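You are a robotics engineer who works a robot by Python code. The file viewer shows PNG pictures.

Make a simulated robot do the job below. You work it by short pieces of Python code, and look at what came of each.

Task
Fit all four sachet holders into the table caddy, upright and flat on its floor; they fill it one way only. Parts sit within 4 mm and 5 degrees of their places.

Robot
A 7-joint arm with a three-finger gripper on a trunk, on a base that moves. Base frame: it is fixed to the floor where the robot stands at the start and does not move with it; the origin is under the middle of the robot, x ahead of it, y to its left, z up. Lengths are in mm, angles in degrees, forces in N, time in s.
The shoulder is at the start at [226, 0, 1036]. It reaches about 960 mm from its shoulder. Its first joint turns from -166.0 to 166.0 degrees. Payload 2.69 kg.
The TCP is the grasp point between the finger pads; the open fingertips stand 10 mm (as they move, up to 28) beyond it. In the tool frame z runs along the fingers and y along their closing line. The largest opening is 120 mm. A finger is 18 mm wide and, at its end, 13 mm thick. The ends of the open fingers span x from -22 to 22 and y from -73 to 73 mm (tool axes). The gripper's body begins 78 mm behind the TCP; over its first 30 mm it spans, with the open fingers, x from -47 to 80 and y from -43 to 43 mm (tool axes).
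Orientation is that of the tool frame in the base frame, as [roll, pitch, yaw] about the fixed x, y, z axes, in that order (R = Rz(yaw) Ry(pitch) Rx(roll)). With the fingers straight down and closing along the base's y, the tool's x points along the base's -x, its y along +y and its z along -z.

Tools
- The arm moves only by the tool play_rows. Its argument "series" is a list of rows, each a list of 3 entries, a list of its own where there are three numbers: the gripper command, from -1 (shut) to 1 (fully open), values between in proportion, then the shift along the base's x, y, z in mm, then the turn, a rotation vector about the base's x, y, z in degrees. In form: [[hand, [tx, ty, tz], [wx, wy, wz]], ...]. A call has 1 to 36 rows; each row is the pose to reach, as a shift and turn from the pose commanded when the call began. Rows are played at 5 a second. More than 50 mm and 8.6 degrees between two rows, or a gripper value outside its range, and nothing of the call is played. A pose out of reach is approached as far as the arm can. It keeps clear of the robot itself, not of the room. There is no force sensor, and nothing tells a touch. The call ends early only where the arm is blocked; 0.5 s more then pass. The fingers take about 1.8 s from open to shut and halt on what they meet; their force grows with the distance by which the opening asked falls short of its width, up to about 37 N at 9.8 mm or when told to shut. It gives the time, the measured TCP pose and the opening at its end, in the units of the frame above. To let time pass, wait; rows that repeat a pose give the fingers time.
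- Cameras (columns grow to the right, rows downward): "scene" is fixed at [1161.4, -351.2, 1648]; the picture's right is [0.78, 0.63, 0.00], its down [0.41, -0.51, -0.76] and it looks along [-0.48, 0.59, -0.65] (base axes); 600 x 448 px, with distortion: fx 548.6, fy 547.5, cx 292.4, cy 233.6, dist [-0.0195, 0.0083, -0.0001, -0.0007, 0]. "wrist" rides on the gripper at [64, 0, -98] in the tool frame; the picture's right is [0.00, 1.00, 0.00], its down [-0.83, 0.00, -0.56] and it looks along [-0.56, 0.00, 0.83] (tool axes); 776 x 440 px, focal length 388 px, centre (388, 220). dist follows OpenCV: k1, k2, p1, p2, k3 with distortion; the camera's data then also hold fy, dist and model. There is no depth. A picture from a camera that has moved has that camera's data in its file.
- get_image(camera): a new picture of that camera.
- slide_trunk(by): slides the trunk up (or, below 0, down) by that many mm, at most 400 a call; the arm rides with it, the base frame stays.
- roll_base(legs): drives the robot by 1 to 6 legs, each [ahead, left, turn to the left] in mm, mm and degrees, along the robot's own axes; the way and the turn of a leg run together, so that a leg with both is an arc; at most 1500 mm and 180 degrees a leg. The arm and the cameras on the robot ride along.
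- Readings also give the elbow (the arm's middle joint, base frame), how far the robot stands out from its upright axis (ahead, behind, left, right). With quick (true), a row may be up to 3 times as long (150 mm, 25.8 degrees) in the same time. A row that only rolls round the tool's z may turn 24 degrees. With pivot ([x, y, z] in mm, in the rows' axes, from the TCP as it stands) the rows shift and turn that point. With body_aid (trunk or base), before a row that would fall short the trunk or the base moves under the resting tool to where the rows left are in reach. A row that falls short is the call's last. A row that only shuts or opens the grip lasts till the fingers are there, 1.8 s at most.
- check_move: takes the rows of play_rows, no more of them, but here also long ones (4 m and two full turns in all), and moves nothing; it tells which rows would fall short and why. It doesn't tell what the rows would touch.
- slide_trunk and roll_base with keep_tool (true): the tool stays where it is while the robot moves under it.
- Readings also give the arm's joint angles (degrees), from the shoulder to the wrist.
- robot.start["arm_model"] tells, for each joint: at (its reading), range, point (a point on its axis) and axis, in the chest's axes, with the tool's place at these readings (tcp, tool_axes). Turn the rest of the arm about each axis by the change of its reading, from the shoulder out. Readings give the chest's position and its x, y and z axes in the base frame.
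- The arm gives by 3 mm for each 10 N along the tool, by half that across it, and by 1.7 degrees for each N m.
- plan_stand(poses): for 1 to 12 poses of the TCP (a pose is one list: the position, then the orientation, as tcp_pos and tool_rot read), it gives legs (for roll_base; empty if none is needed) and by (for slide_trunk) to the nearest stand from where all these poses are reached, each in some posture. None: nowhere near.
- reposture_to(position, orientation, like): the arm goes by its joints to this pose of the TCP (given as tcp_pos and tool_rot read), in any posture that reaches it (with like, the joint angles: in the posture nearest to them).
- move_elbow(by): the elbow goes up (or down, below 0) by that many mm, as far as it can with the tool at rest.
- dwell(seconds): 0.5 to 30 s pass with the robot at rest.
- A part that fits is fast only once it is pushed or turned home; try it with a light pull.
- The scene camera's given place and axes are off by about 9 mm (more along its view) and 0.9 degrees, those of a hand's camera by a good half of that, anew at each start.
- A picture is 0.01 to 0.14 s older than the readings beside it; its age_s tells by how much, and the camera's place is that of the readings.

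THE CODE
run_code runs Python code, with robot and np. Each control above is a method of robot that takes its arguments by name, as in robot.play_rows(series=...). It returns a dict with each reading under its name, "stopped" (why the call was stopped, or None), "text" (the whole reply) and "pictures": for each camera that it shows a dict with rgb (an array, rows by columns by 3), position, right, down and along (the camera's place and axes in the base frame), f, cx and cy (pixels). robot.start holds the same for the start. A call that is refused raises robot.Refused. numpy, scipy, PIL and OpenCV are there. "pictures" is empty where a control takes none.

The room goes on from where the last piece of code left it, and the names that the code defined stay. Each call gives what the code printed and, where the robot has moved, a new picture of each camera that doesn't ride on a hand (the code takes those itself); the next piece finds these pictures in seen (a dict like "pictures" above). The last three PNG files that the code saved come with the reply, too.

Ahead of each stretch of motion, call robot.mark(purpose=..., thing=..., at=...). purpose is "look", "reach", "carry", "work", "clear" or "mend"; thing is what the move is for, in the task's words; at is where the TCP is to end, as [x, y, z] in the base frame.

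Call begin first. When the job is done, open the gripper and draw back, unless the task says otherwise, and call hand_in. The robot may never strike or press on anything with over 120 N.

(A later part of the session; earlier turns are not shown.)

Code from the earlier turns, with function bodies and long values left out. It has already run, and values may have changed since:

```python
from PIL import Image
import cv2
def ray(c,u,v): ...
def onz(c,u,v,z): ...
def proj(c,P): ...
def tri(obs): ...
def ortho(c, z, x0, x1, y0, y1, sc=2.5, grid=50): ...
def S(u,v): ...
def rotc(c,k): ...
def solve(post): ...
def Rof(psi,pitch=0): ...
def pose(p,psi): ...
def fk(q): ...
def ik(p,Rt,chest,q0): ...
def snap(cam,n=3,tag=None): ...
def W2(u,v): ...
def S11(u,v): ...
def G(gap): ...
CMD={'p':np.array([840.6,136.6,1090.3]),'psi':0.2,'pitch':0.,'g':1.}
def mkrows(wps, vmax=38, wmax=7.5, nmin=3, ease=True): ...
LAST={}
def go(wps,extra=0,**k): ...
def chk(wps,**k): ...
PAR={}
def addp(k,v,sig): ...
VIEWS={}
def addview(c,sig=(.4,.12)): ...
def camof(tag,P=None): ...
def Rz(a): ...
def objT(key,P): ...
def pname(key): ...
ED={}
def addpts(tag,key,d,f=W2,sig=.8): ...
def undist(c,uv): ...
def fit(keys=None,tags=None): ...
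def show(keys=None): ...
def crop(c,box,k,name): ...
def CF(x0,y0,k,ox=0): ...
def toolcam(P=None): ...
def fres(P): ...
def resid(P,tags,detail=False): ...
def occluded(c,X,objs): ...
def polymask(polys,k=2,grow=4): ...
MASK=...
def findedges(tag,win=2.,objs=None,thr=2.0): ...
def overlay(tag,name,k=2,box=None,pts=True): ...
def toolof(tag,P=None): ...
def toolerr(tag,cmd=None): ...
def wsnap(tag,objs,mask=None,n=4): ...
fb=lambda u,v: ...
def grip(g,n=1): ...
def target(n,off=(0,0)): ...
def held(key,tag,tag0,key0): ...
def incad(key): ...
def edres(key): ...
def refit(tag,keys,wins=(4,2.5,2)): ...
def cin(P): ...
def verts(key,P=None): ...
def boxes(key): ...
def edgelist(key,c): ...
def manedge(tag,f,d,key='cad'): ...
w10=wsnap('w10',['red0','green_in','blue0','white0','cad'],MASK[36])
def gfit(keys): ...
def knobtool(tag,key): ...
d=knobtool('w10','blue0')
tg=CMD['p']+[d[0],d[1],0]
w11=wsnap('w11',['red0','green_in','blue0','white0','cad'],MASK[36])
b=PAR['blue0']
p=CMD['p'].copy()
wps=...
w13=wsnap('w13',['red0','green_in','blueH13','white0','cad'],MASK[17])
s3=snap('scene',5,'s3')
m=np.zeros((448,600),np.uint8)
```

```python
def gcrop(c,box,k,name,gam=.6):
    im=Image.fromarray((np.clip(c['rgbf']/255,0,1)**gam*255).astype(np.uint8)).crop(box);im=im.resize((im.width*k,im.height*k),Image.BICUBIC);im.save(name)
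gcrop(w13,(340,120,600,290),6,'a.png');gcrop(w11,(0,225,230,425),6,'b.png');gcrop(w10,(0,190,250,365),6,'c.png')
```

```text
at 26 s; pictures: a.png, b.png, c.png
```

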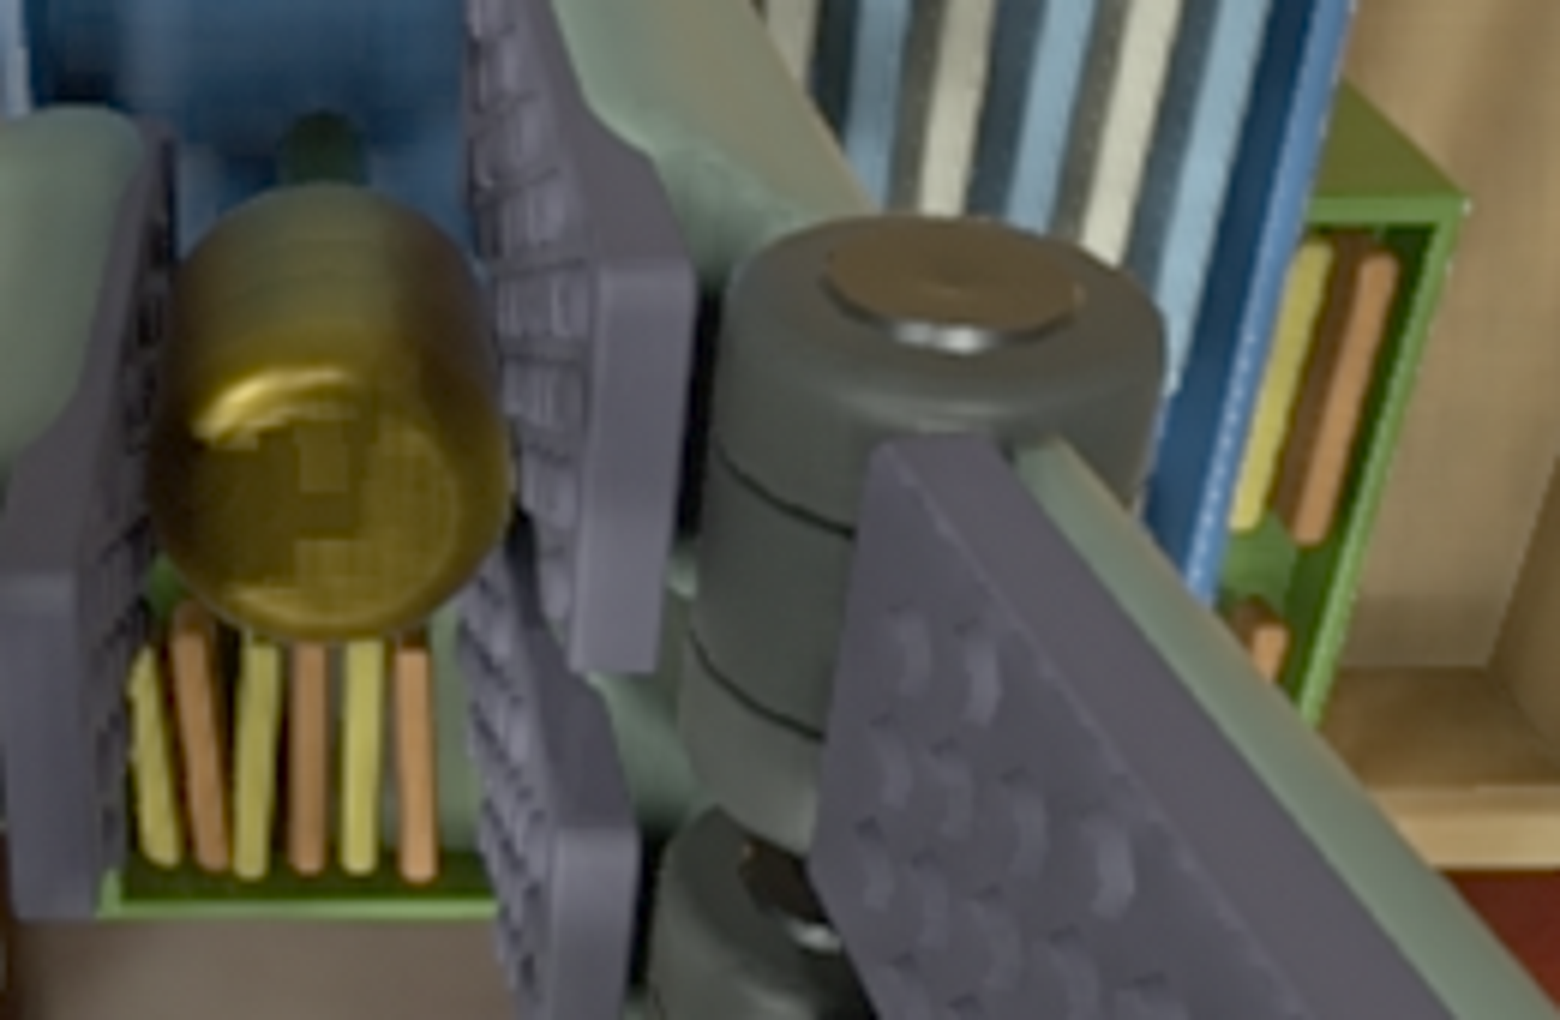

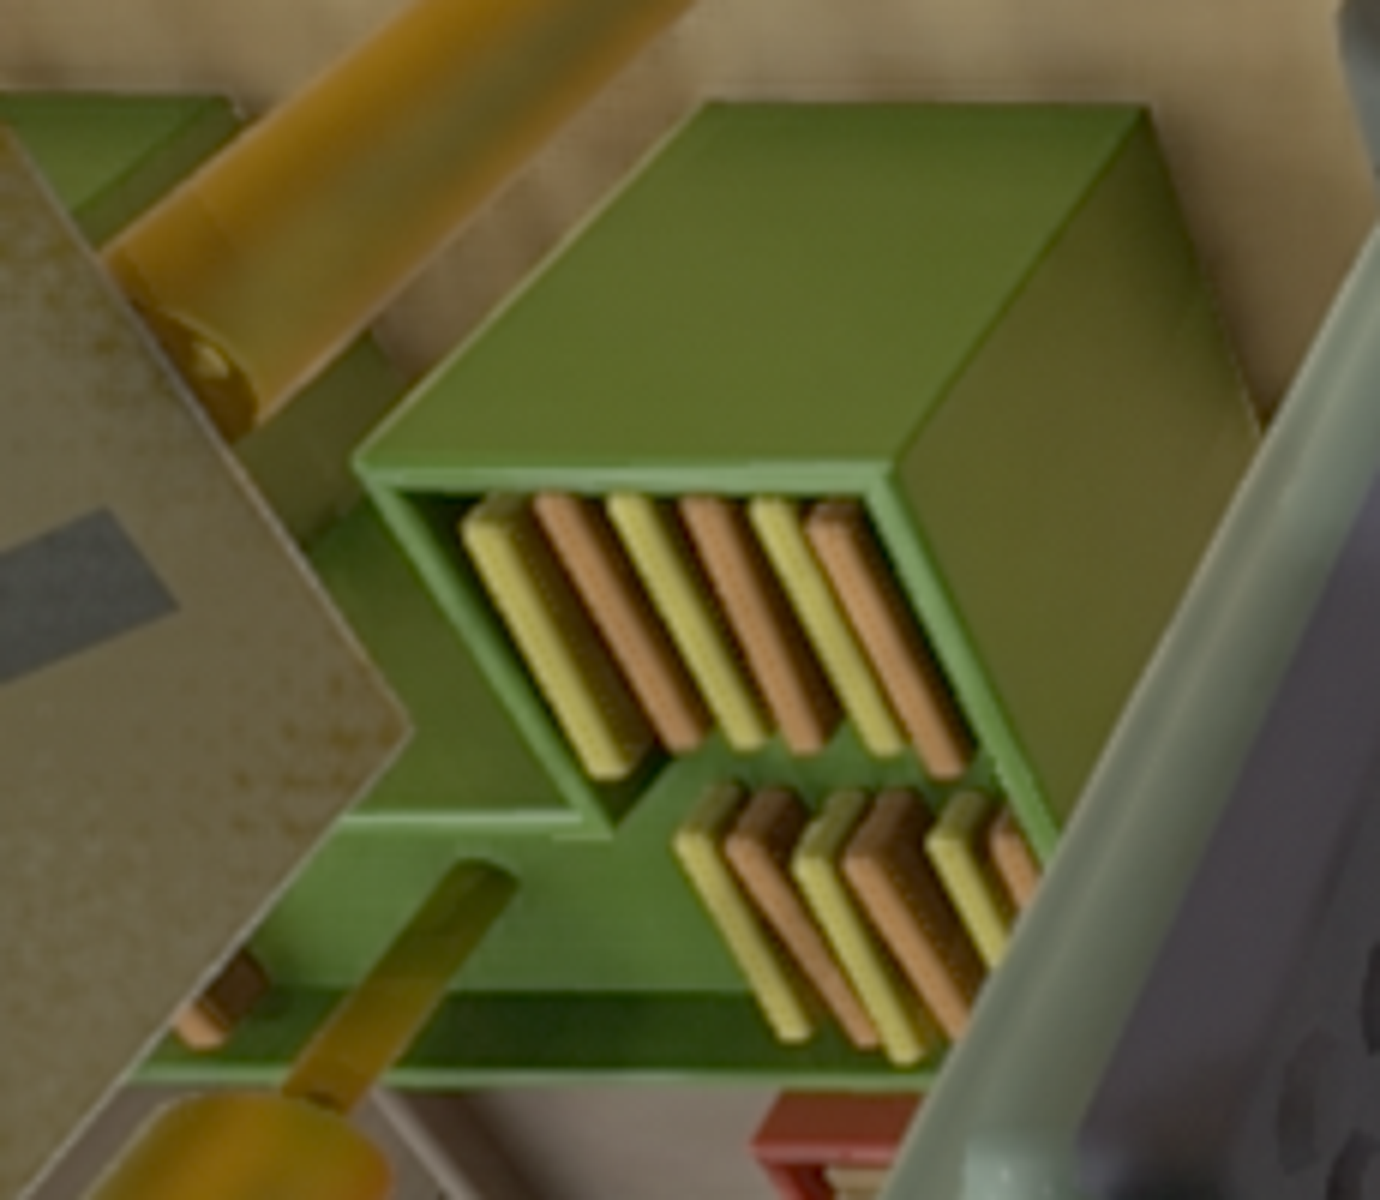

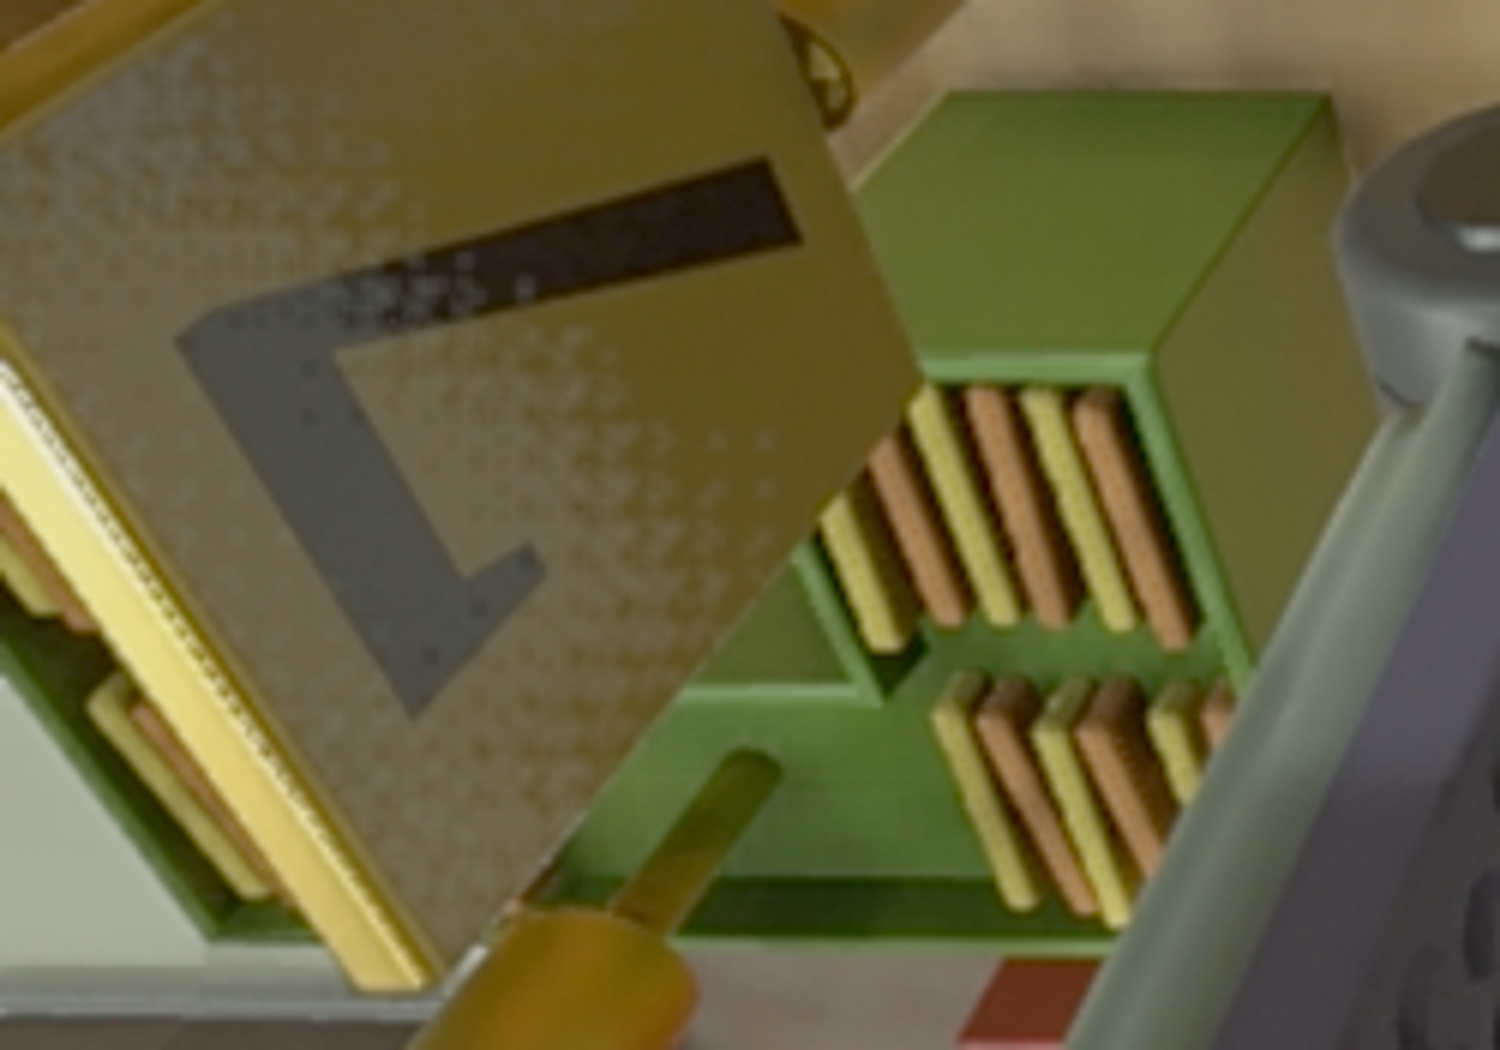

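```python
addpts('w11','green_in',{'b3':(1150,103),'b4':(706,100),'t3':(893,462),'t4':(352,462),'t5':(581,812),'b7':(232,95)},CF(0,225,6),.6)
addpts('w10','green_in',{'b3':(1332,93),'b4':(948,91),'t3':(1153,352),'t5':(858,682),'t1':(207,945)},CF(0,190,6),.6)
addpts('w13','green_in',{'t3':(1471,198),'t1':(97,917)},CF(340,120,6),.6)
for t in ED: ED[t]=[e for e in ED[t] if e[0]!='green_in']
manedge('w13',CF(340,120,6),{'t1t2':[(200,918),(480,917)],'t2t3':[(1455,260),(1325,700)]},'green_in')
fit(['green_in','vw10','vw11','vw13','blueH13']);incad('green_in')
for t in('w10','w11','w12','w13','s3'): findedges(t,1.5)
fit()
incad('green_in');incad('blueH13');print(toolerr('w13'));show(['cad','green_in','blueH13'])
for d in resid(PAR,['w10','w11','w13'],True):
    if d[1]=='green_in' and len(d[2])==2: print(d[0],d[2],d[3].round(1),end=' | ')
edres('green_in');edres('blueH13')
overlay('w13','a.png',3,(280,0,740,320));overlay('w11','b.png',3,(0,0,450,440))
```

```text
green_in knob base off [-1.05 -1.76] above floor 0.0 rot [0.   0.   0.37]
 nominal [[-79.0, -21.0], [-79.0, -99.0], [39.0, -99.0], [39.0, -21.0], [1.0, -21.0], [1.0, -61.0], [-41.0, -61.0], [-41.0, -21.0]]
 bottom off [[-1.4, -2.1, 0.0], [-0.9, -2.1, 0.0], [-0.9, -1.4, 0.0], [-1.4, -1.4, 0.0], [-1.4, -1.6, 0.0], [-1.2, -1.6, 0.0], [-1.2, -1.9, 0.0], [-1.4, -1.9, 0.0]]
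 top off [[-1.4, -2.1], [-0.9, -2.1], [-0.9, -1.4], [-1.4, -1.4], [-1.4, -1.6], [-1.2, -1.6], [-1.2, -1.9], [-1.4, -1.9]]
green_in knob base off [-1.18 -1.71] above floor 0.0 rot [0.   0.   0.21]
 nominal [[-79.0, -21.0], [-79.0, -99.0], [39.0, -99.0], [39.0, -21.0], [1.0, -21.0], [1.0, -61.0], [-41.0, -61.0], [-41.0, -21.0]]
 bottom off [[-1.4, -1.9, 0.0], [-1.1, -1.9, 0.0], [-1.1, -1.5, 0.0], [-1.4, -1.5, 0.0], [-1.4, -1.6, 0.0], [-1.3, -1.6, 0.0], [-1.3, -1.8, 0.0], [-1.4, -1.8, 0.0]]
 top off [[-1.4, -1.9], [-1.1, -1.9], [-1.1, -1.5], [-1.4, -1.5], [-1.4, -1.6], [-1.3, -1.6], [-1.3, -1.8], [-1.4, -1.8]]
blueH13 knob base off [2.91 0.17] above floor 50.86 rot [ 0.35 -0.05  0.77]
 nominal [[-79.0, -19.0], [-39.0, -19.0], [-39.0, -59.0], [-1.0, -59.0], [-1.0, 19.0], [-41.0, 19.0], [-41.0, 99.0], [-79.0, 99.0]]
 bottom off [[3.2, -0.1, 50.7], [3.2, 0.5, 50.8], [3.7, 0.5, 50.5], [3.7, 1.0, 50.6], [2.6, 1.0, 51.0], [2.6, 0.4, 51.0], [1.6, 0.4, 51.5], [1.6, -0.1, 51.4]]
 top off [[3.1, -0.4], [3.1, 0.2], [3.7, 0.2], [3.7, 0.7], [2.6, 0.7], [2.6, 0.2], [1.5, 0.2], [1.5, -0.4]]
(array([ 3.25, -1.3 , -0.81]), array([-0.05,  0.01,  0.23]))
cad [835.81 344.68   0.69] +- [0.19 0.24 0.07]
green_in [815.63 262.78 -89.1 ] +- [0.23 0.3  0.11]
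blueH13 [778.76 344.16   1.47 925.76   0.35  -0.05] +- [0.32 0.32 0.18 0.6  0.26 0.39]
w10 b3 [-0.4 -0.3] | w10 b4 [ 0.  -0.6] | w10 t3 [-1.2  0.6] | w10 t5 [-0.3  0.6] | w10 t1 [ 0.9 -0.5] | w11 b3 [-0.2 -0.1] | w11 b4 [ 0.5 -0.4] | w11 t3 [-0.3  0.1] | w11 t4 [ 0.8 -0.8] | w11 t5 [ 0.4 -0.3] | w11 b7 [ 0.3 -0.3] | w13 t3 [-2.8  0.2] | w13 t1 [-0.9  0. ] | w10 t0t1 12 0.07 1.05 | w10 t1t2 6 -0.78 0.95 | w10 b2b3 2 -0.23 0.29 | w10 t2t3 8 -0.28 1.04 | w10 b3b4 10 0.06 0.08 | w11 t1t2 11 -0.33 1.19 | w11 b2b3 8 0.17 0.89 | w11 t2t3 10 0.04 0.9 | w11 b3b4 13 -0.23 0.14 | w11 t3t4 9 -0.56 0.59 | w12 t1t2 16 0.08 1.37 | w12 b2b3 17 -0.32 0.47 | w12 t2t3 18 0.05 0.8 | w12 b3b4 13 -0.0 0.12 | w12 t3t4 9 -0.44 0.45 | w13 t1t2 9 0.15 0.04 | w13 t2t3 10 0.31 0.63 | w13 t3t4 5 0.38 0.03 | w13 t3b3 2 0.38 1.35 | 
w13 t3t4 18 -0.01 0.27 | w13 b4b5 16 -0.07 0.38 | w13 t4t5 22 0.35 0.42 | w13 t4b4 9 -0.02 0.32 | w13 t5t6 10 -0.01 0.13 | w13 t7t0 11 -0.04 0.09 |
at 26 s; pictures: a.png, b.png
```

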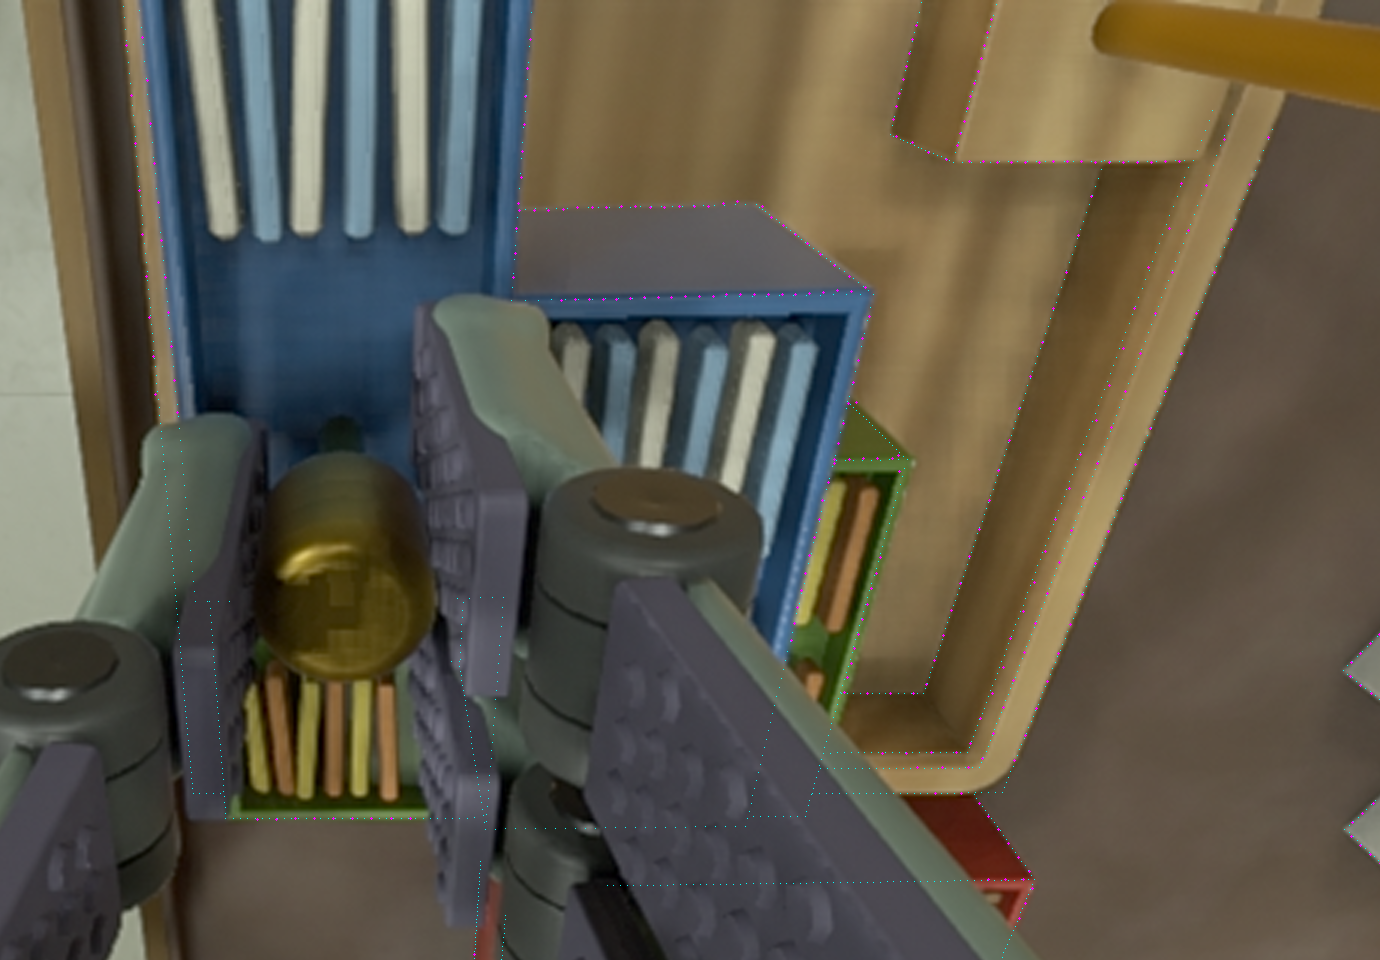

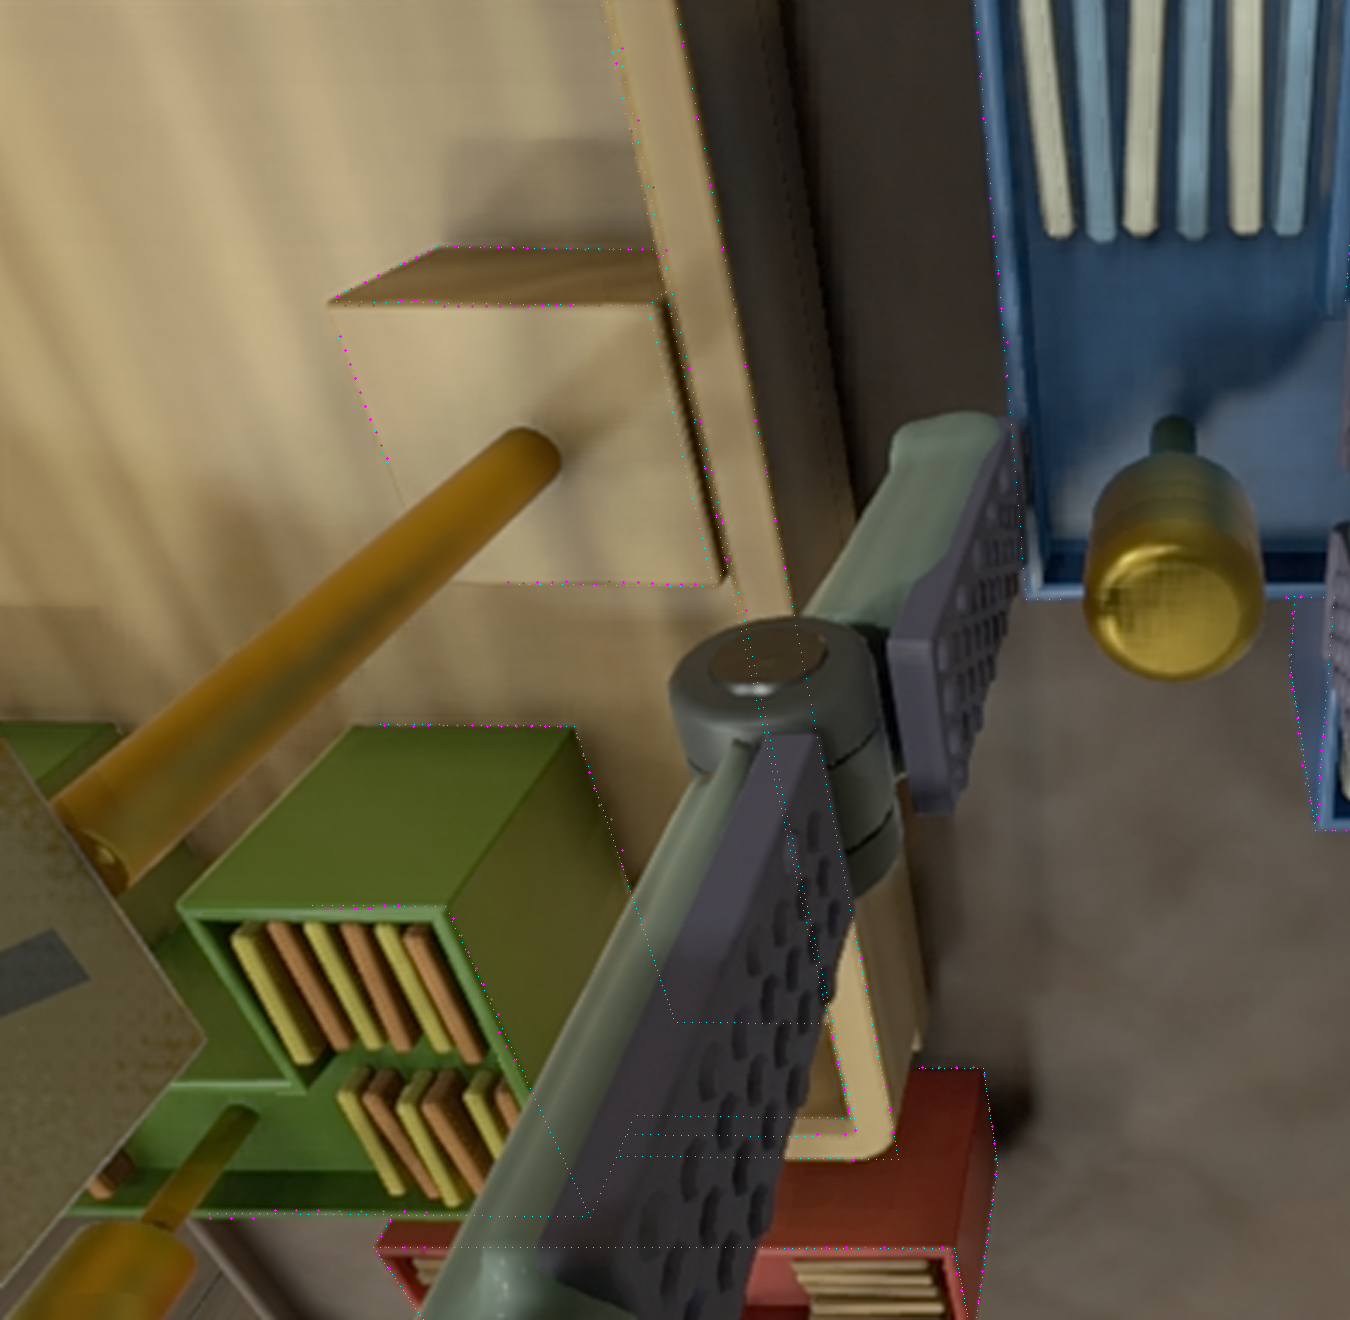

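```python
g=PAR['green_in'];addp('green_in',[g[0]+.8,g[1]+.7,g[2],PAR['zt'][0]+PAR['zf'][0]+1,0,0],[3,3,3,2,.5,.5])
for t in ED: ED[t]=[e for e in ED[t] if e[0]!='green_in']
manedge('w13',CF(340,120,6),{'t1t2':[(200,918),(480,917)],'t2t3':[(1455,260),(1325,700)]},'green_in')
fit(['green_in','vw10','vw11','vw13','blueH13']);incad('green_in')
for t in('w10','w11','w12','w13','s3'): findedges(t,1.5)
fit()
incad('green_in');incad('blueH13');print(toolerr('w13'));show(['cad','green_in','blueH13','h','zf','zt','mount'])
for d in resid(PAR,['w10','w11','w13'],True):
    if d[1]=='green_in' and len(d[2])==2: print(d[0],d[2],d[3].round(1),end=' | ')
edres('green_in')
```

```text
green_in knob base off [-0.45 -0.96] above floor 1.25 rot [-0.09  0.15  0.14]
 nominal [[-79.0, -21.0], [-79.0, -99.0], [39.0, -99.0], [39.0, -21.0], [1.0, -21.0], [1.0, -61.0], [-41.0, -61.0], [-41.0, -21.0]]
 bottom off [[-0.6, -1.1, 1.3], [-0.4, -1.1, 1.4], [-0.4, -0.8, 1.1], [-0.6, -0.8, 1.0], [-0.6, -0.9, 1.1], [-0.5, -0.9, 1.2], [-0.5, -1.0, 1.3], [-0.6, -1.0, 1.2]]
 top off [[-0.5, -1.0], [-0.3, -1.0], [-0.3, -0.7], [-0.5, -0.7], [-0.5, -0.8], [-0.4, -0.8], [-0.4, -0.9], [-0.5, -0.9]]
green_in knob base off [-0.57 -1.17] above floor 1.52 rot [-0.21  0.12  0.15]
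 nominal [[-79.0, -21.0], [-79.0, -99.0], [39.0, -99.0], [39.0, -21.0], [1.0, -21.0], [1.0, -61.0], [-41.0, -61.0], [-41.0, -21.0]]
 bottom off [[-0.7, -1.3, 1.4], [-0.5, -1.3, 1.7], [-0.5, -1.0, 1.5], [-0.7, -1.0, 1.2], [-0.7, -1.1, 1.3], [-0.6, -1.1, 1.4], [-0.6, -1.2, 1.5], [-0.7, -1.2, 1.4]]
 top off [[-0.6, -1.2], [-0.4, -1.2], [-0.4, -0.9], [-0.6, -0.9], [-0.6, -1.0], [-0.5, -1.0], [-0.5, -1.1], [-0.6, -1.1]]
blueH13 knob base off [2.99 0.14] above floor 51.32 rot [ 0.33 -0.04  0.8 ]
 nominal [[-79.0, -19.0], [-39.0, -19.0], [-39.0, -59.0], [-1.0, -59.0], [-1.0, 19.0], [-41.0, 19.0], [-41.0, 99.0], [-79.0, 99.0]]
 bottom off [[3.3, -0.1, 51.2], [3.3, 0.4, 51.2], [3.8, 0.4, 51.0], [3.8, 1.0, 51.0], [2.7, 1.0, 51.5], [2.7, 0.4, 51.4], [1.6, 0.4, 51.9], [1.6, -0.1, 51.9]]
 top off [[3.2, -0.4], [3.2, 0.2], [3.8, 0.2], [3.8, 0.7], [2.7, 0.7], [2.7, 0.2], [1.6, 0.2], [1.6, -0.4]]
(array([ 3.32, -1.27, -0.65]), array([-0.09,  0.05,  0.27]))
cad [835.7  344.74   0.69] +- [0.19 0.24 0.07]
green_in [816.14 263.43 -89.16 876.21  -0.21   0.11] +- [0.24 0.3  0.11 0.52 0.11 0.1 ]
blueH13 [778.77 344.19   1.5  926.01   0.33  -0.04] +- [0.31 0.32 0.18 0.59 0.26 0.39]
h [43.04] +- [0.09]
zf [10.85] +- [0.14]
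zt [863.84] +- [0.51]
mount [-0.58  3.23  6.86  0.49 -0.54  0.13] +- [0.14 0.27 0.46 0.05 0.06 0.05]
w10 b3 [ 0.1 -0.2] | w10 b4 [ 0.2 -0.6] | w10 t3 [-0.7  0.5] | w10 t5 [-0.4  0.9] | w10 t1 [0.3 0. ] | w11 b3 [0.1 0.2] | w11 b4 [ 0.3 -0. ] | w11 t3 [-0.2  0.4] | w11 t4 [ 0.3 -0.5] | w11 t5 [-0.2  0.6] | w11 b7 [-0.4  0. ] | w13 t3 [-0.4 -0.4] | w13 t1 [-0.2  0.2] | w10 t0t1 11 -0.08 0.05 | w10 t1t2 3 -0.05 0.42 | w10 b2b3 2 -0.69 0.29 | w10 t2t3 8 0.75 0.06 | w10 b3b4 10 0.08 0.08 | w11 t1t2 9 0.08 0.18 | w11 b2b3 6 -0.13 0.75 | w11 t2t3 10 0.4 0.7 | w11 b3b4 13 0.09 0.14 | w11 t3t4 9 -0.25 0.58 | w12 t1t2 11 0.1 0.21 | w12 b2b3 18 -0.35 0.29 | w12 t2t3 18 -0.05 0.78 | w12 b3b4 13 0.28 0.12 | w12 t3t4 9 -0.15 0.44 | w13 t1t2 9 -0.01 0.03 | w13 t2t3 16 0.04 0.21 | w13 t3t4 5 -0.19 0.03 | w13 t3b3 6 0.0 0.08 |
at 26 s; pictures: none, as the robot has not moved
```

```python
def nudge(dx,dy,dz,dpsi=0,**k):
    d=Rz(PAR['cad'][2])@[dx,dy,dz];k.setdefault('nmin',2)
    return go([(CMD['p']+d,CMD['psi']+dpsi,0,CMD['g'])],**k)
def look(tag,name,prev,others,mask=17,wins=(4,2.5,1.75),ov=True):
    key=name+'H'+tag[1:];wsnap(tag,others+[key,'cad'],MASK[mask]);held(key,tag,prev,name+'H'+prev[1:])
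    # first slide the whole view onto the still things, then bring the held holder along
    v=VIEWS[tag]
    for w_ in wins[:2]:
        ED[tag]=[];findedges(tag,w_,others+['cad']);fit(['v'+tag],[tag]);held(key,tag,prev,name+'H'+prev[1:])
    for w_ in (2,1.75):
        findedges(tag,w_);fit(['v'+tag,key],[tag])
    incad(key);print(toolerr(tag))
    if ov: overlay(tag,'a.png',2)
nudge(-3.2,-.7,-3.5,-.8)
look('w14','blue','w13',['red0','green_in','white0'])
```

```text
2 rows; stopped: None tcp [773.9, 344.3, 1002.6] err [1.9 0.  0.1] [-0.1  0.   0. ] gap 17.2 q [63.6, 104.9, -61.4, 127.6, -60.2, 102.2, -18.5] elbow [633.7, 26.5, 1145.9]
blueH14 knob base off [-1.45  0.36] above floor 48.6 rot [0.27 0.25 0.11]
 nominal [[-79.0, -19.0], [-39.0, -19.0], [-39.0, -59.0], [-1.0, -59.0], [-1.0, 19.0], [-41.0, 19.0], [-41.0, 99.0], [-79.0, 99.0]]
 bottom off [[-1.4, 0.3, 48.6], [-1.4, 0.4, 48.4], [-1.3, 0.4, 48.2], [-1.3, 0.5, 48.1], [-1.5, 0.5, 48.4], [-1.5, 0.4, 48.6], [-1.6, 0.4, 49.0], [-1.6, 0.3, 49.2]]
 top off [[-1.2, 0.1], [-1.2, 0.2], [-1.1, 0.2], [-1.1, 0.3], [-1.3, 0.3], [-1.3, 0.2], [-1.4, 0.2], [-1.4, 0.1]]
(array([ 2.3 , -0.23, -0.24]), array([-0.24,  0.1 ,  0.29]))
at 26 s; pictures: scene, a.png
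```

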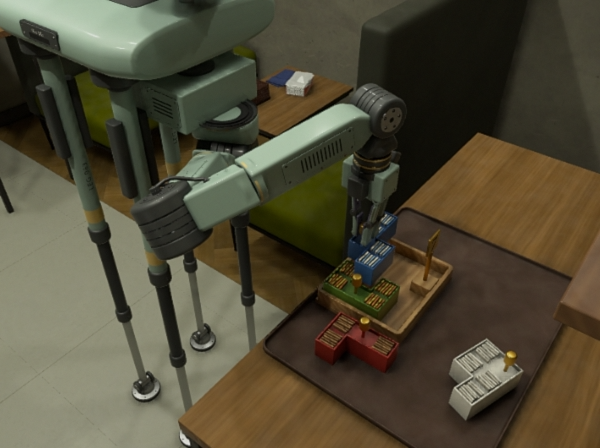

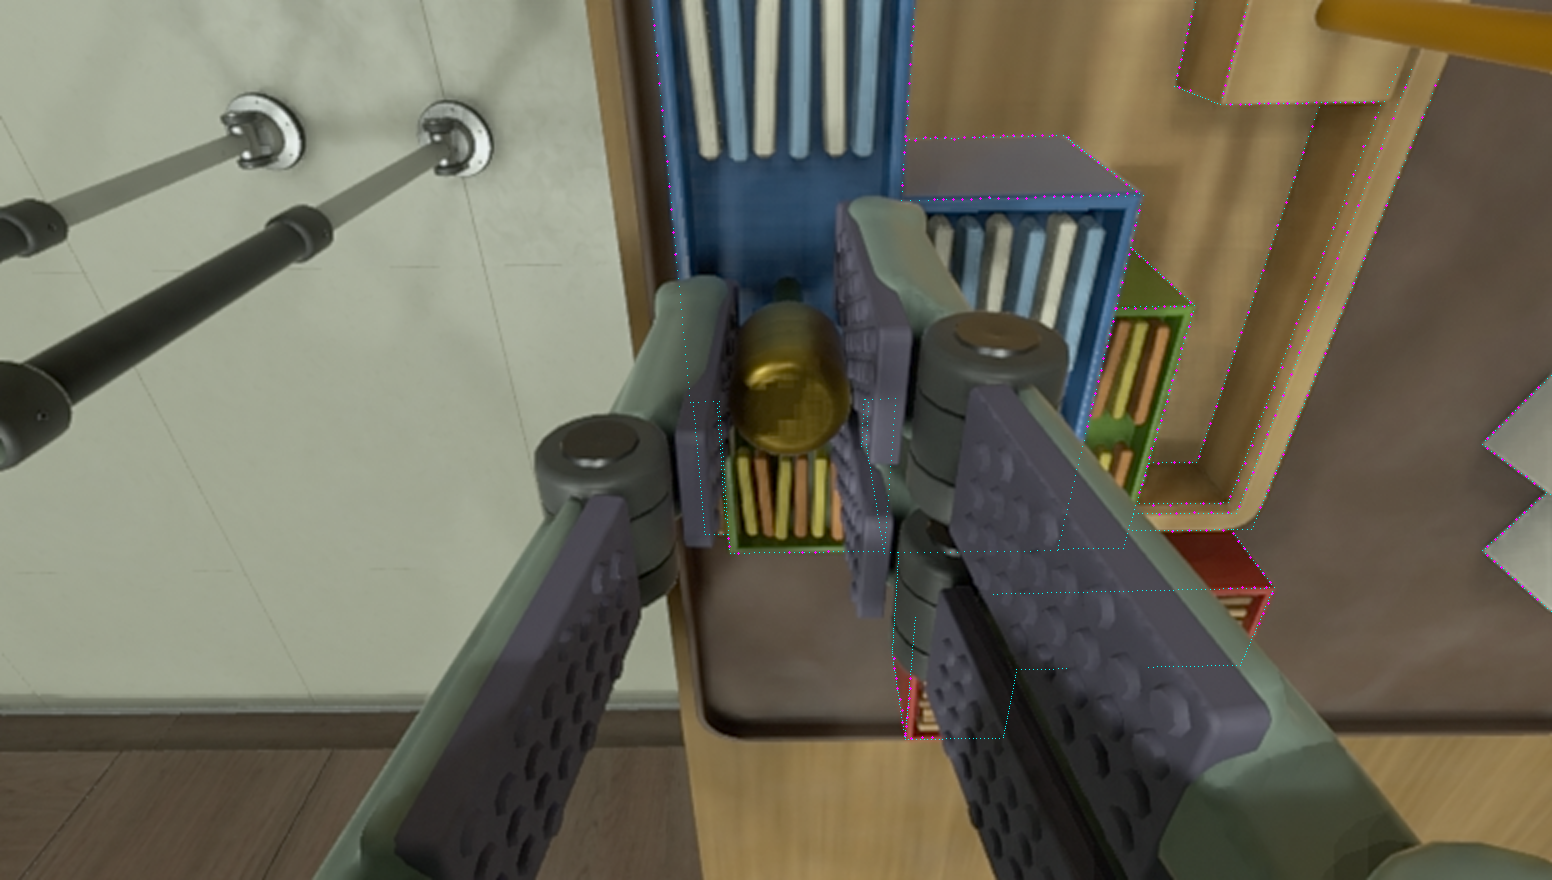

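```python
p=CMD['p'].copy()
r=go([(p+[.8,-.5,-3],CMD['psi'],0,-1),(p+[.9,-.6,-12],CMD['psi'],0,-1)],vmax=6)
look('w15','blue','w14',['red0','green_in','white0'])
```

```text
4 rows; stopped: None tcp [774.0, 343.7, 990.0] err [ 1.1  0.  -0.5] [-0.2  0.   0. ] gap 17.2 q [63.8, 104.1, -62.8, 128.6, -61.6, 101.4, -18.3] elbow [633.1, 26.3, 1136.4]
blueH15 knob base off [-0.85  0.07] above floor 36.43 rot [0.06 0.07 0.16]
 nominal [[-79.0, -19.0], [-39.0, -19.0], [-39.0, -59.0], [-1.0, -59.0], [-1.0, 19.0], [-41.0, 19.0], [-41.0, 99.0], [-79.0, 99.0]]
 bottom off [[-0.8, 0.0, 36.4], [-0.8, 0.1, 36.4], [-0.7, 0.1, 36.3], [-0.7, 0.2, 36.3], [-0.9, 0.2, 36.4], [-0.9, 0.1, 36.4], [-1.1, 0.1, 36.5], [-1.1, 0.0, 36.6]]
 top off [[-0.7, -0.0], [-0.7, 0.1], [-0.6, 0.1], [-0.6, 0.2], [-0.9, 0.2], [-0.9, 0.1], [-1.1, 0.1], [-1.1, -0.0]]
(array([ 1.81,  0.33, -0.12]), array([-0.27,  0.14,  0.28]))
at 27 s; pictures: scene, a.png
```

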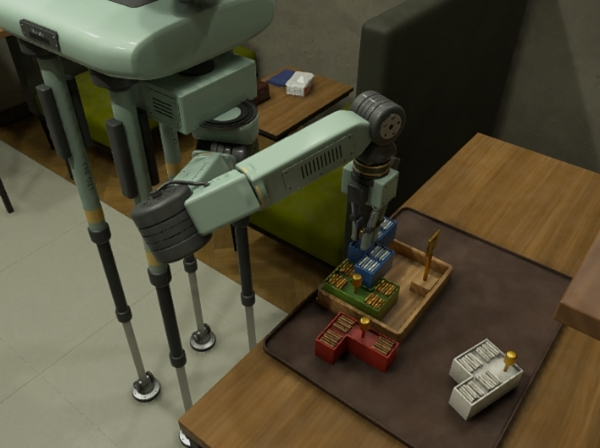

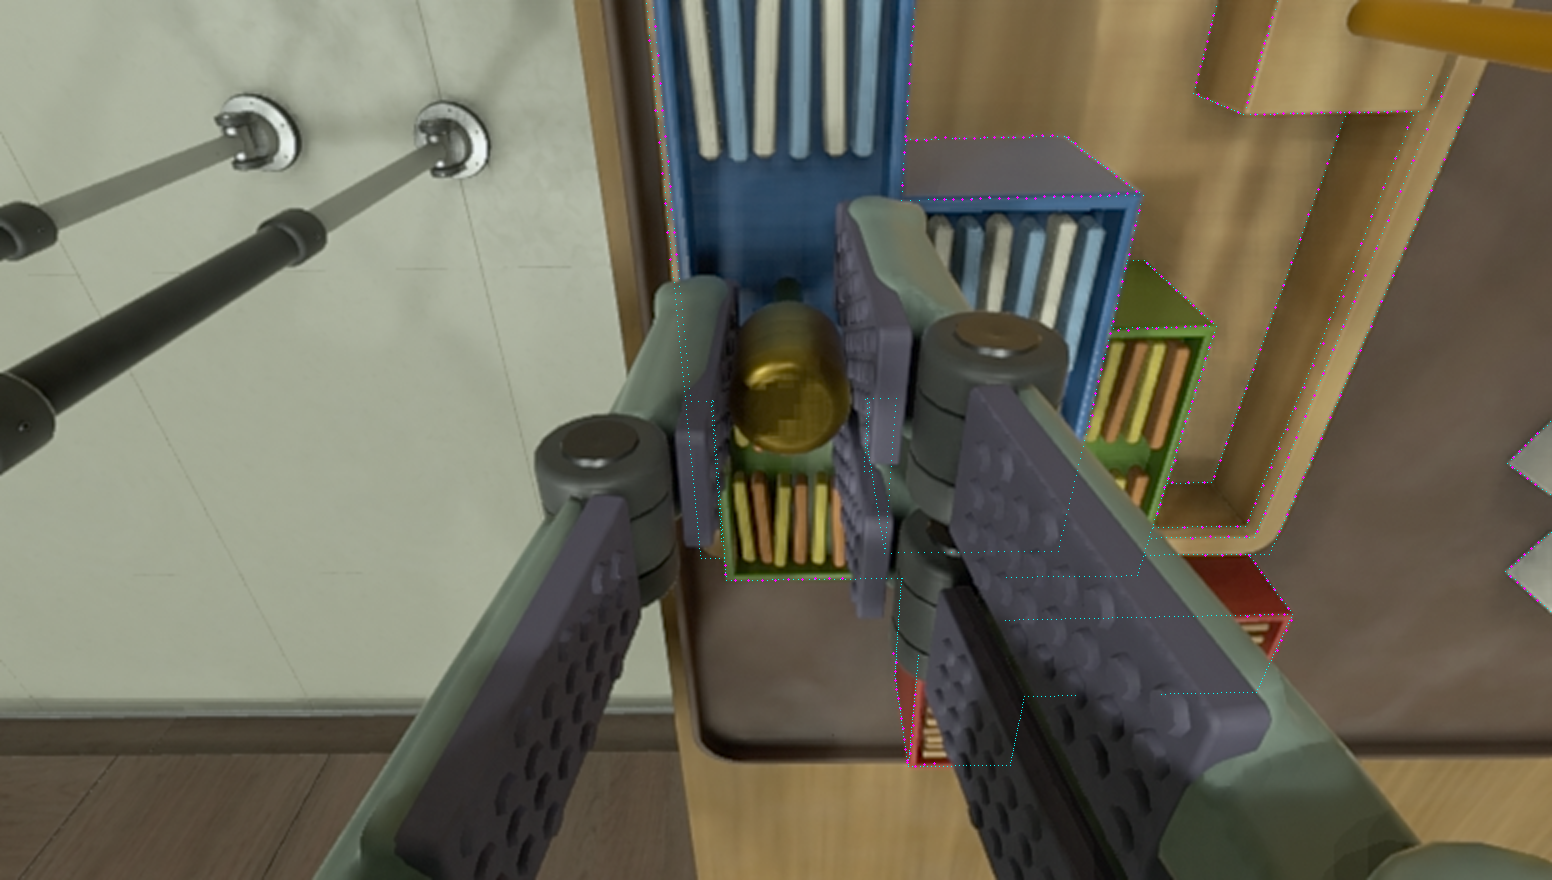

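```python
p=CMD['p'].copy()
r=go([(p+[.7,-.4,-9],CMD['psi'],0,-1),(p+[.7,-.4,-36.2],CMD['psi'],0,-1)],vmax=8)
look('w16','blue','w15',['red0','green_in','white0'])
```

```text
6 rows; stopped: None tcp [773.9, 345.0, 955.8] err [0.3 1.7 1.5] [-0.1 -0.1  0. ] gap 17.2 q [64.2, 101.7, -67.1, 131.7, -65.9, 98.8, -17.7] elbow [633.9, 18.1, 1122.8]
blueH16 knob base off [-1.19 -0.08] above floor 1.59 rot [0.14 0.44 0.1 ]
 nominal [[-79.0, -19.0], [-39.0, -19.0], [-39.0, -59.0], [-1.0, -59.0], [-1.0, 19.0], [-41.0, 19.0], [-41.0, 99.0], [-79.0, 99.0]]
 bottom off [[-1.2, -0.1, 1.7], [-1.2, -0.0, 1.4], [-1.1, -0.0, 1.3], [-1.1, 0.0, 1.0], [-1.2, 0.0, 1.2], [-1.2, -0.0, 1.5], [-1.4, -0.1, 1.7], [-1.4, -0.1, 2.0]]
 top off [[-0.8, -0.2], [-0.8, -0.2], [-0.8, -0.2], [-0.8, -0.1], [-0.9, -0.1], [-0.9, -0.2], [-1.0, -0.2], [-1.0, -0.2]]
(array([1.03, 0.48, 1.06]), array([-0.22,  0.09,  0.21]))
at 29 s; pictures: scene, a.png
```

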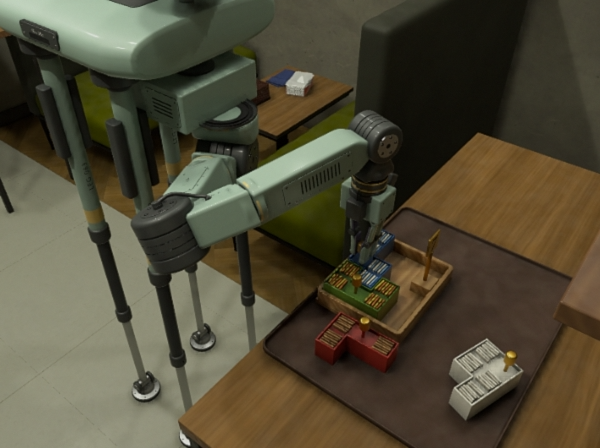

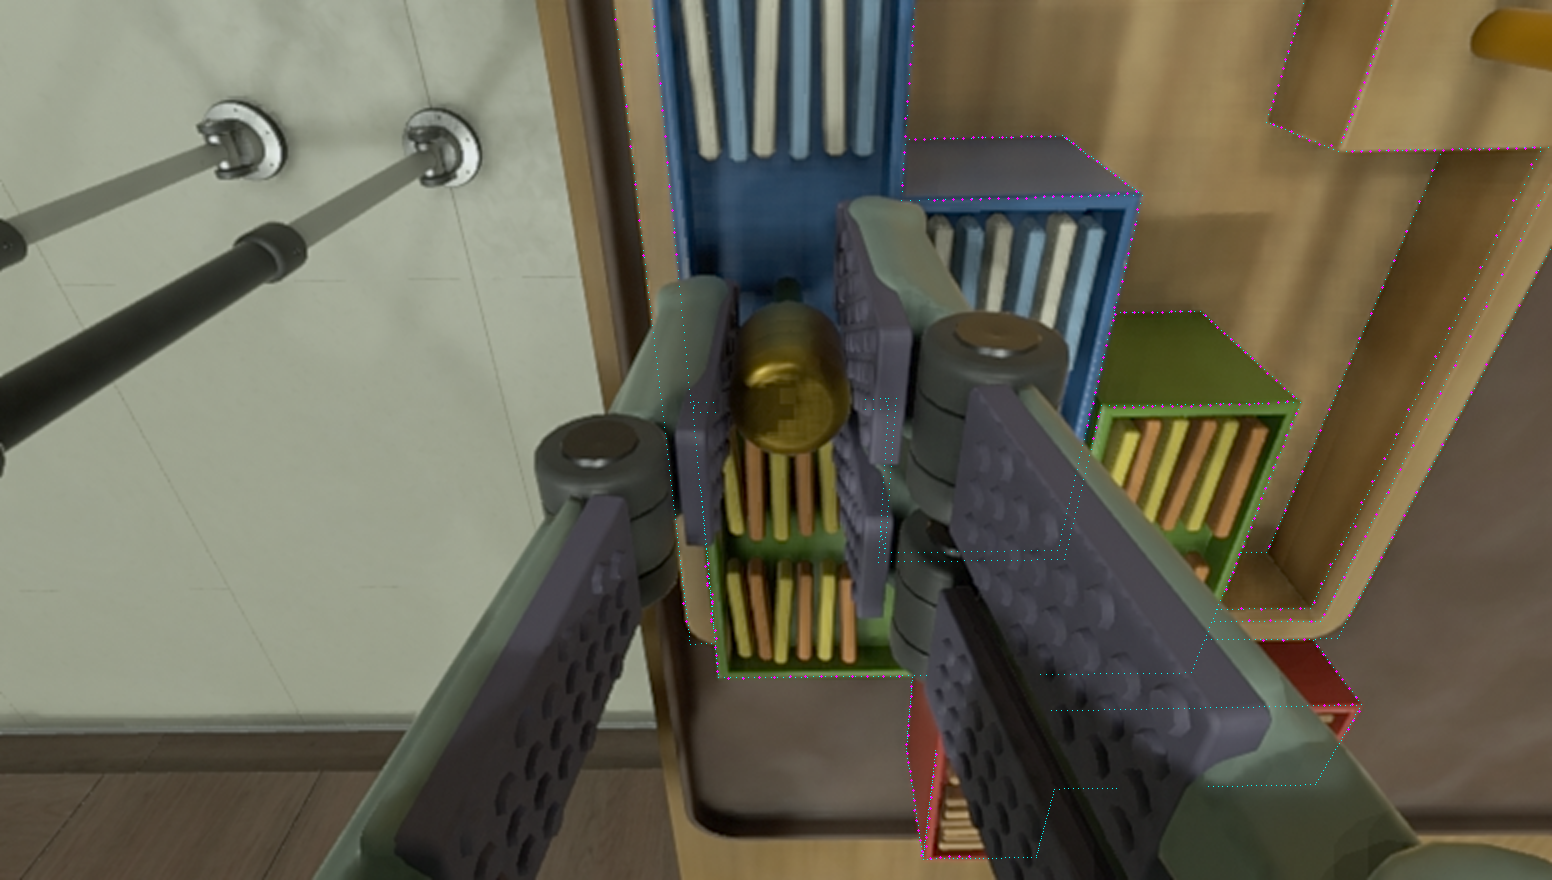

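```python
for nm,ob in {'sign low +y':[('w3',W2(236,652)),('w10',W2(217,287))],'sign low -y':[('w3',W2(63,652)),('w10',W2(307,507)),('w11',W2(137,693))],'sign top +y':[('w3',W2(112,824)),('w2',W2(1150,66))],'sign top -y':[('w2',W2(975,69)),('w10',W2(130,710))]}.items():
    P_,e=tri([(camof(t),*uv) for t,uv in ob]);R,t=objT('cad',PAR);print(nm,P_.round(1),((P_-t)@R).round(1),e)
p=CMD['p'].copy();ps=CMD['psi']
robot.mark(purpose='clear',thing='blue sachet holder',at=[773,343,1000])
grip(G(36))
robot.mark(purpose='reach',thing='white sachet holder',at=[1098.5,283.3,943])
wps=[(p+[0,0,40],ps,0,G(36)),([880,292,1008],-96,0,G(36)),([1060,283,998],-107,0,G(36)),([1098.3,283.3,980],-109,0,G(36))]
chk(wps);r=go(wps,vmax=38)
b=PAR['blueH16'];addp('blue_in',b,[2,2,2,2,.5,.5])
w17=wsnap('w17',['red0','green_in','blue_in','white0','cad'],MASK[36]);overlay('w17','a.png',2)
```

```text
sign low +y [895.2 403.5 973.1] [ 60.2  58.  109.3] [array([ 0.2, -0. ]), array([-0.1,  0.3])]
sign low -y [895.3 364.1 973.1] [ 59.8  18.6 109.3] [array([ 0.5, -0. ]), array([-0.5,  1.2]), array([ 0.4, -1. ])]
sign top +y [ 894.8  404.9 1013.8] [ 59.8  59.4 150. ] [array([-0. ,  0.3]), array([ 0. , -0.2])]
sign top -y [ 895.4  365.5 1014.2] [ 59.9  20.  150.3] [array([ 0.4, -0.3]), array([0.5, 0.7])]
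gap 35.8 [773.7, 343.8, 953.6] 29.7 None
12 every row is in reach
12 rows; stopped: None tcp [1096.9, 283.5, 977.8] err [-1.4  0.2 -2.2] [0.19 0.25 0.2 ] gap 35.8 q [31.7, 105.4, -86.5, 54.5, -79.0, 101.8, -46.4] elbow [765.9, 168.2, 1135.0]
at 33 s; pictures: scene, a.png
```

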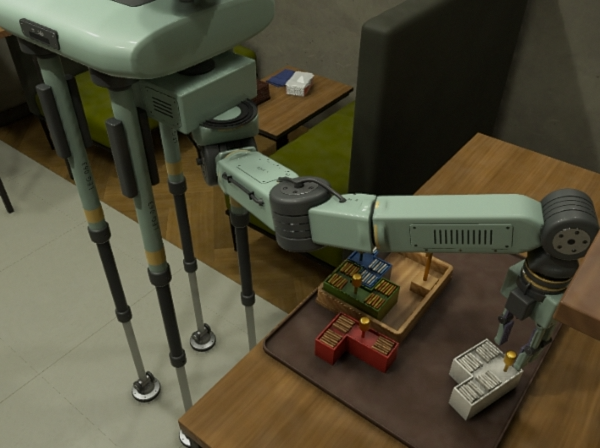

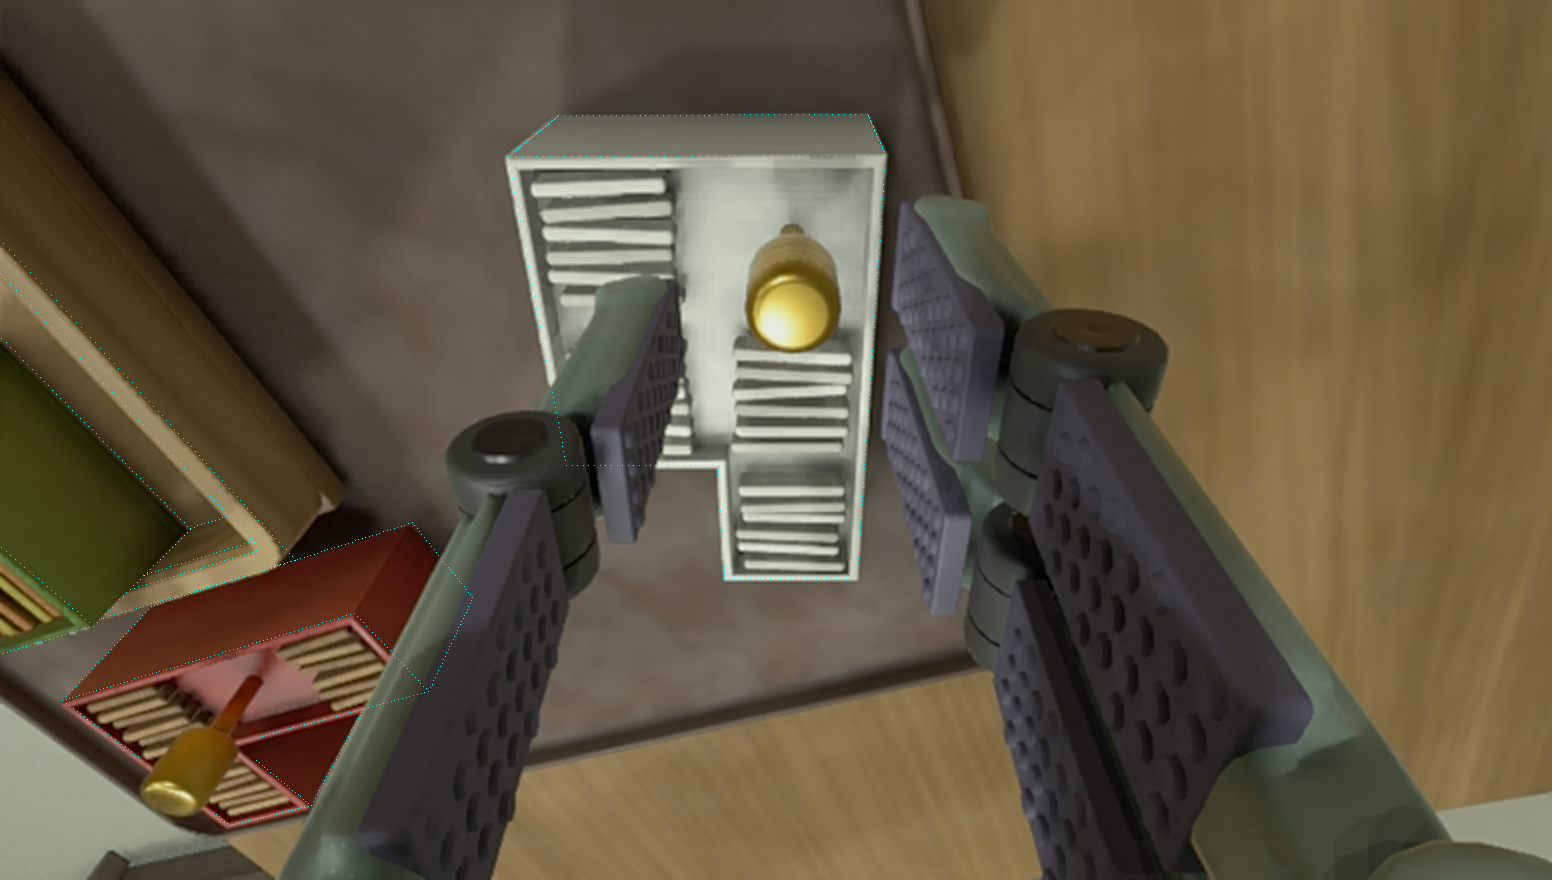

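```python
s4=snap('scene',3);gcrop(s4,(480,170,600,350),7,'b.png',.7)
refit('w17',['white0'],(3,2,1.75));show(['white0','vw17']);d=knobtool('w17','white0');print(toolerr('w17'))
```

```text
white0 [1098.16  282.91  -18.61] +- [0.19 0.27 0.1 ]
vw17 [ 0.23 -0.67  1.22 -0.04 -0.09  0.01] +- [0.3  0.27 0.2  0.05 0.05 0.06]
knob in tool [-0.32  1.21 35.8 ] world diff [  0.88  -0.6  -35.81]
(array([-1.02,  0.21, -2.35]), array([0.14, 0.27, 0.37]))
at 33 s; pictures: b.png
```

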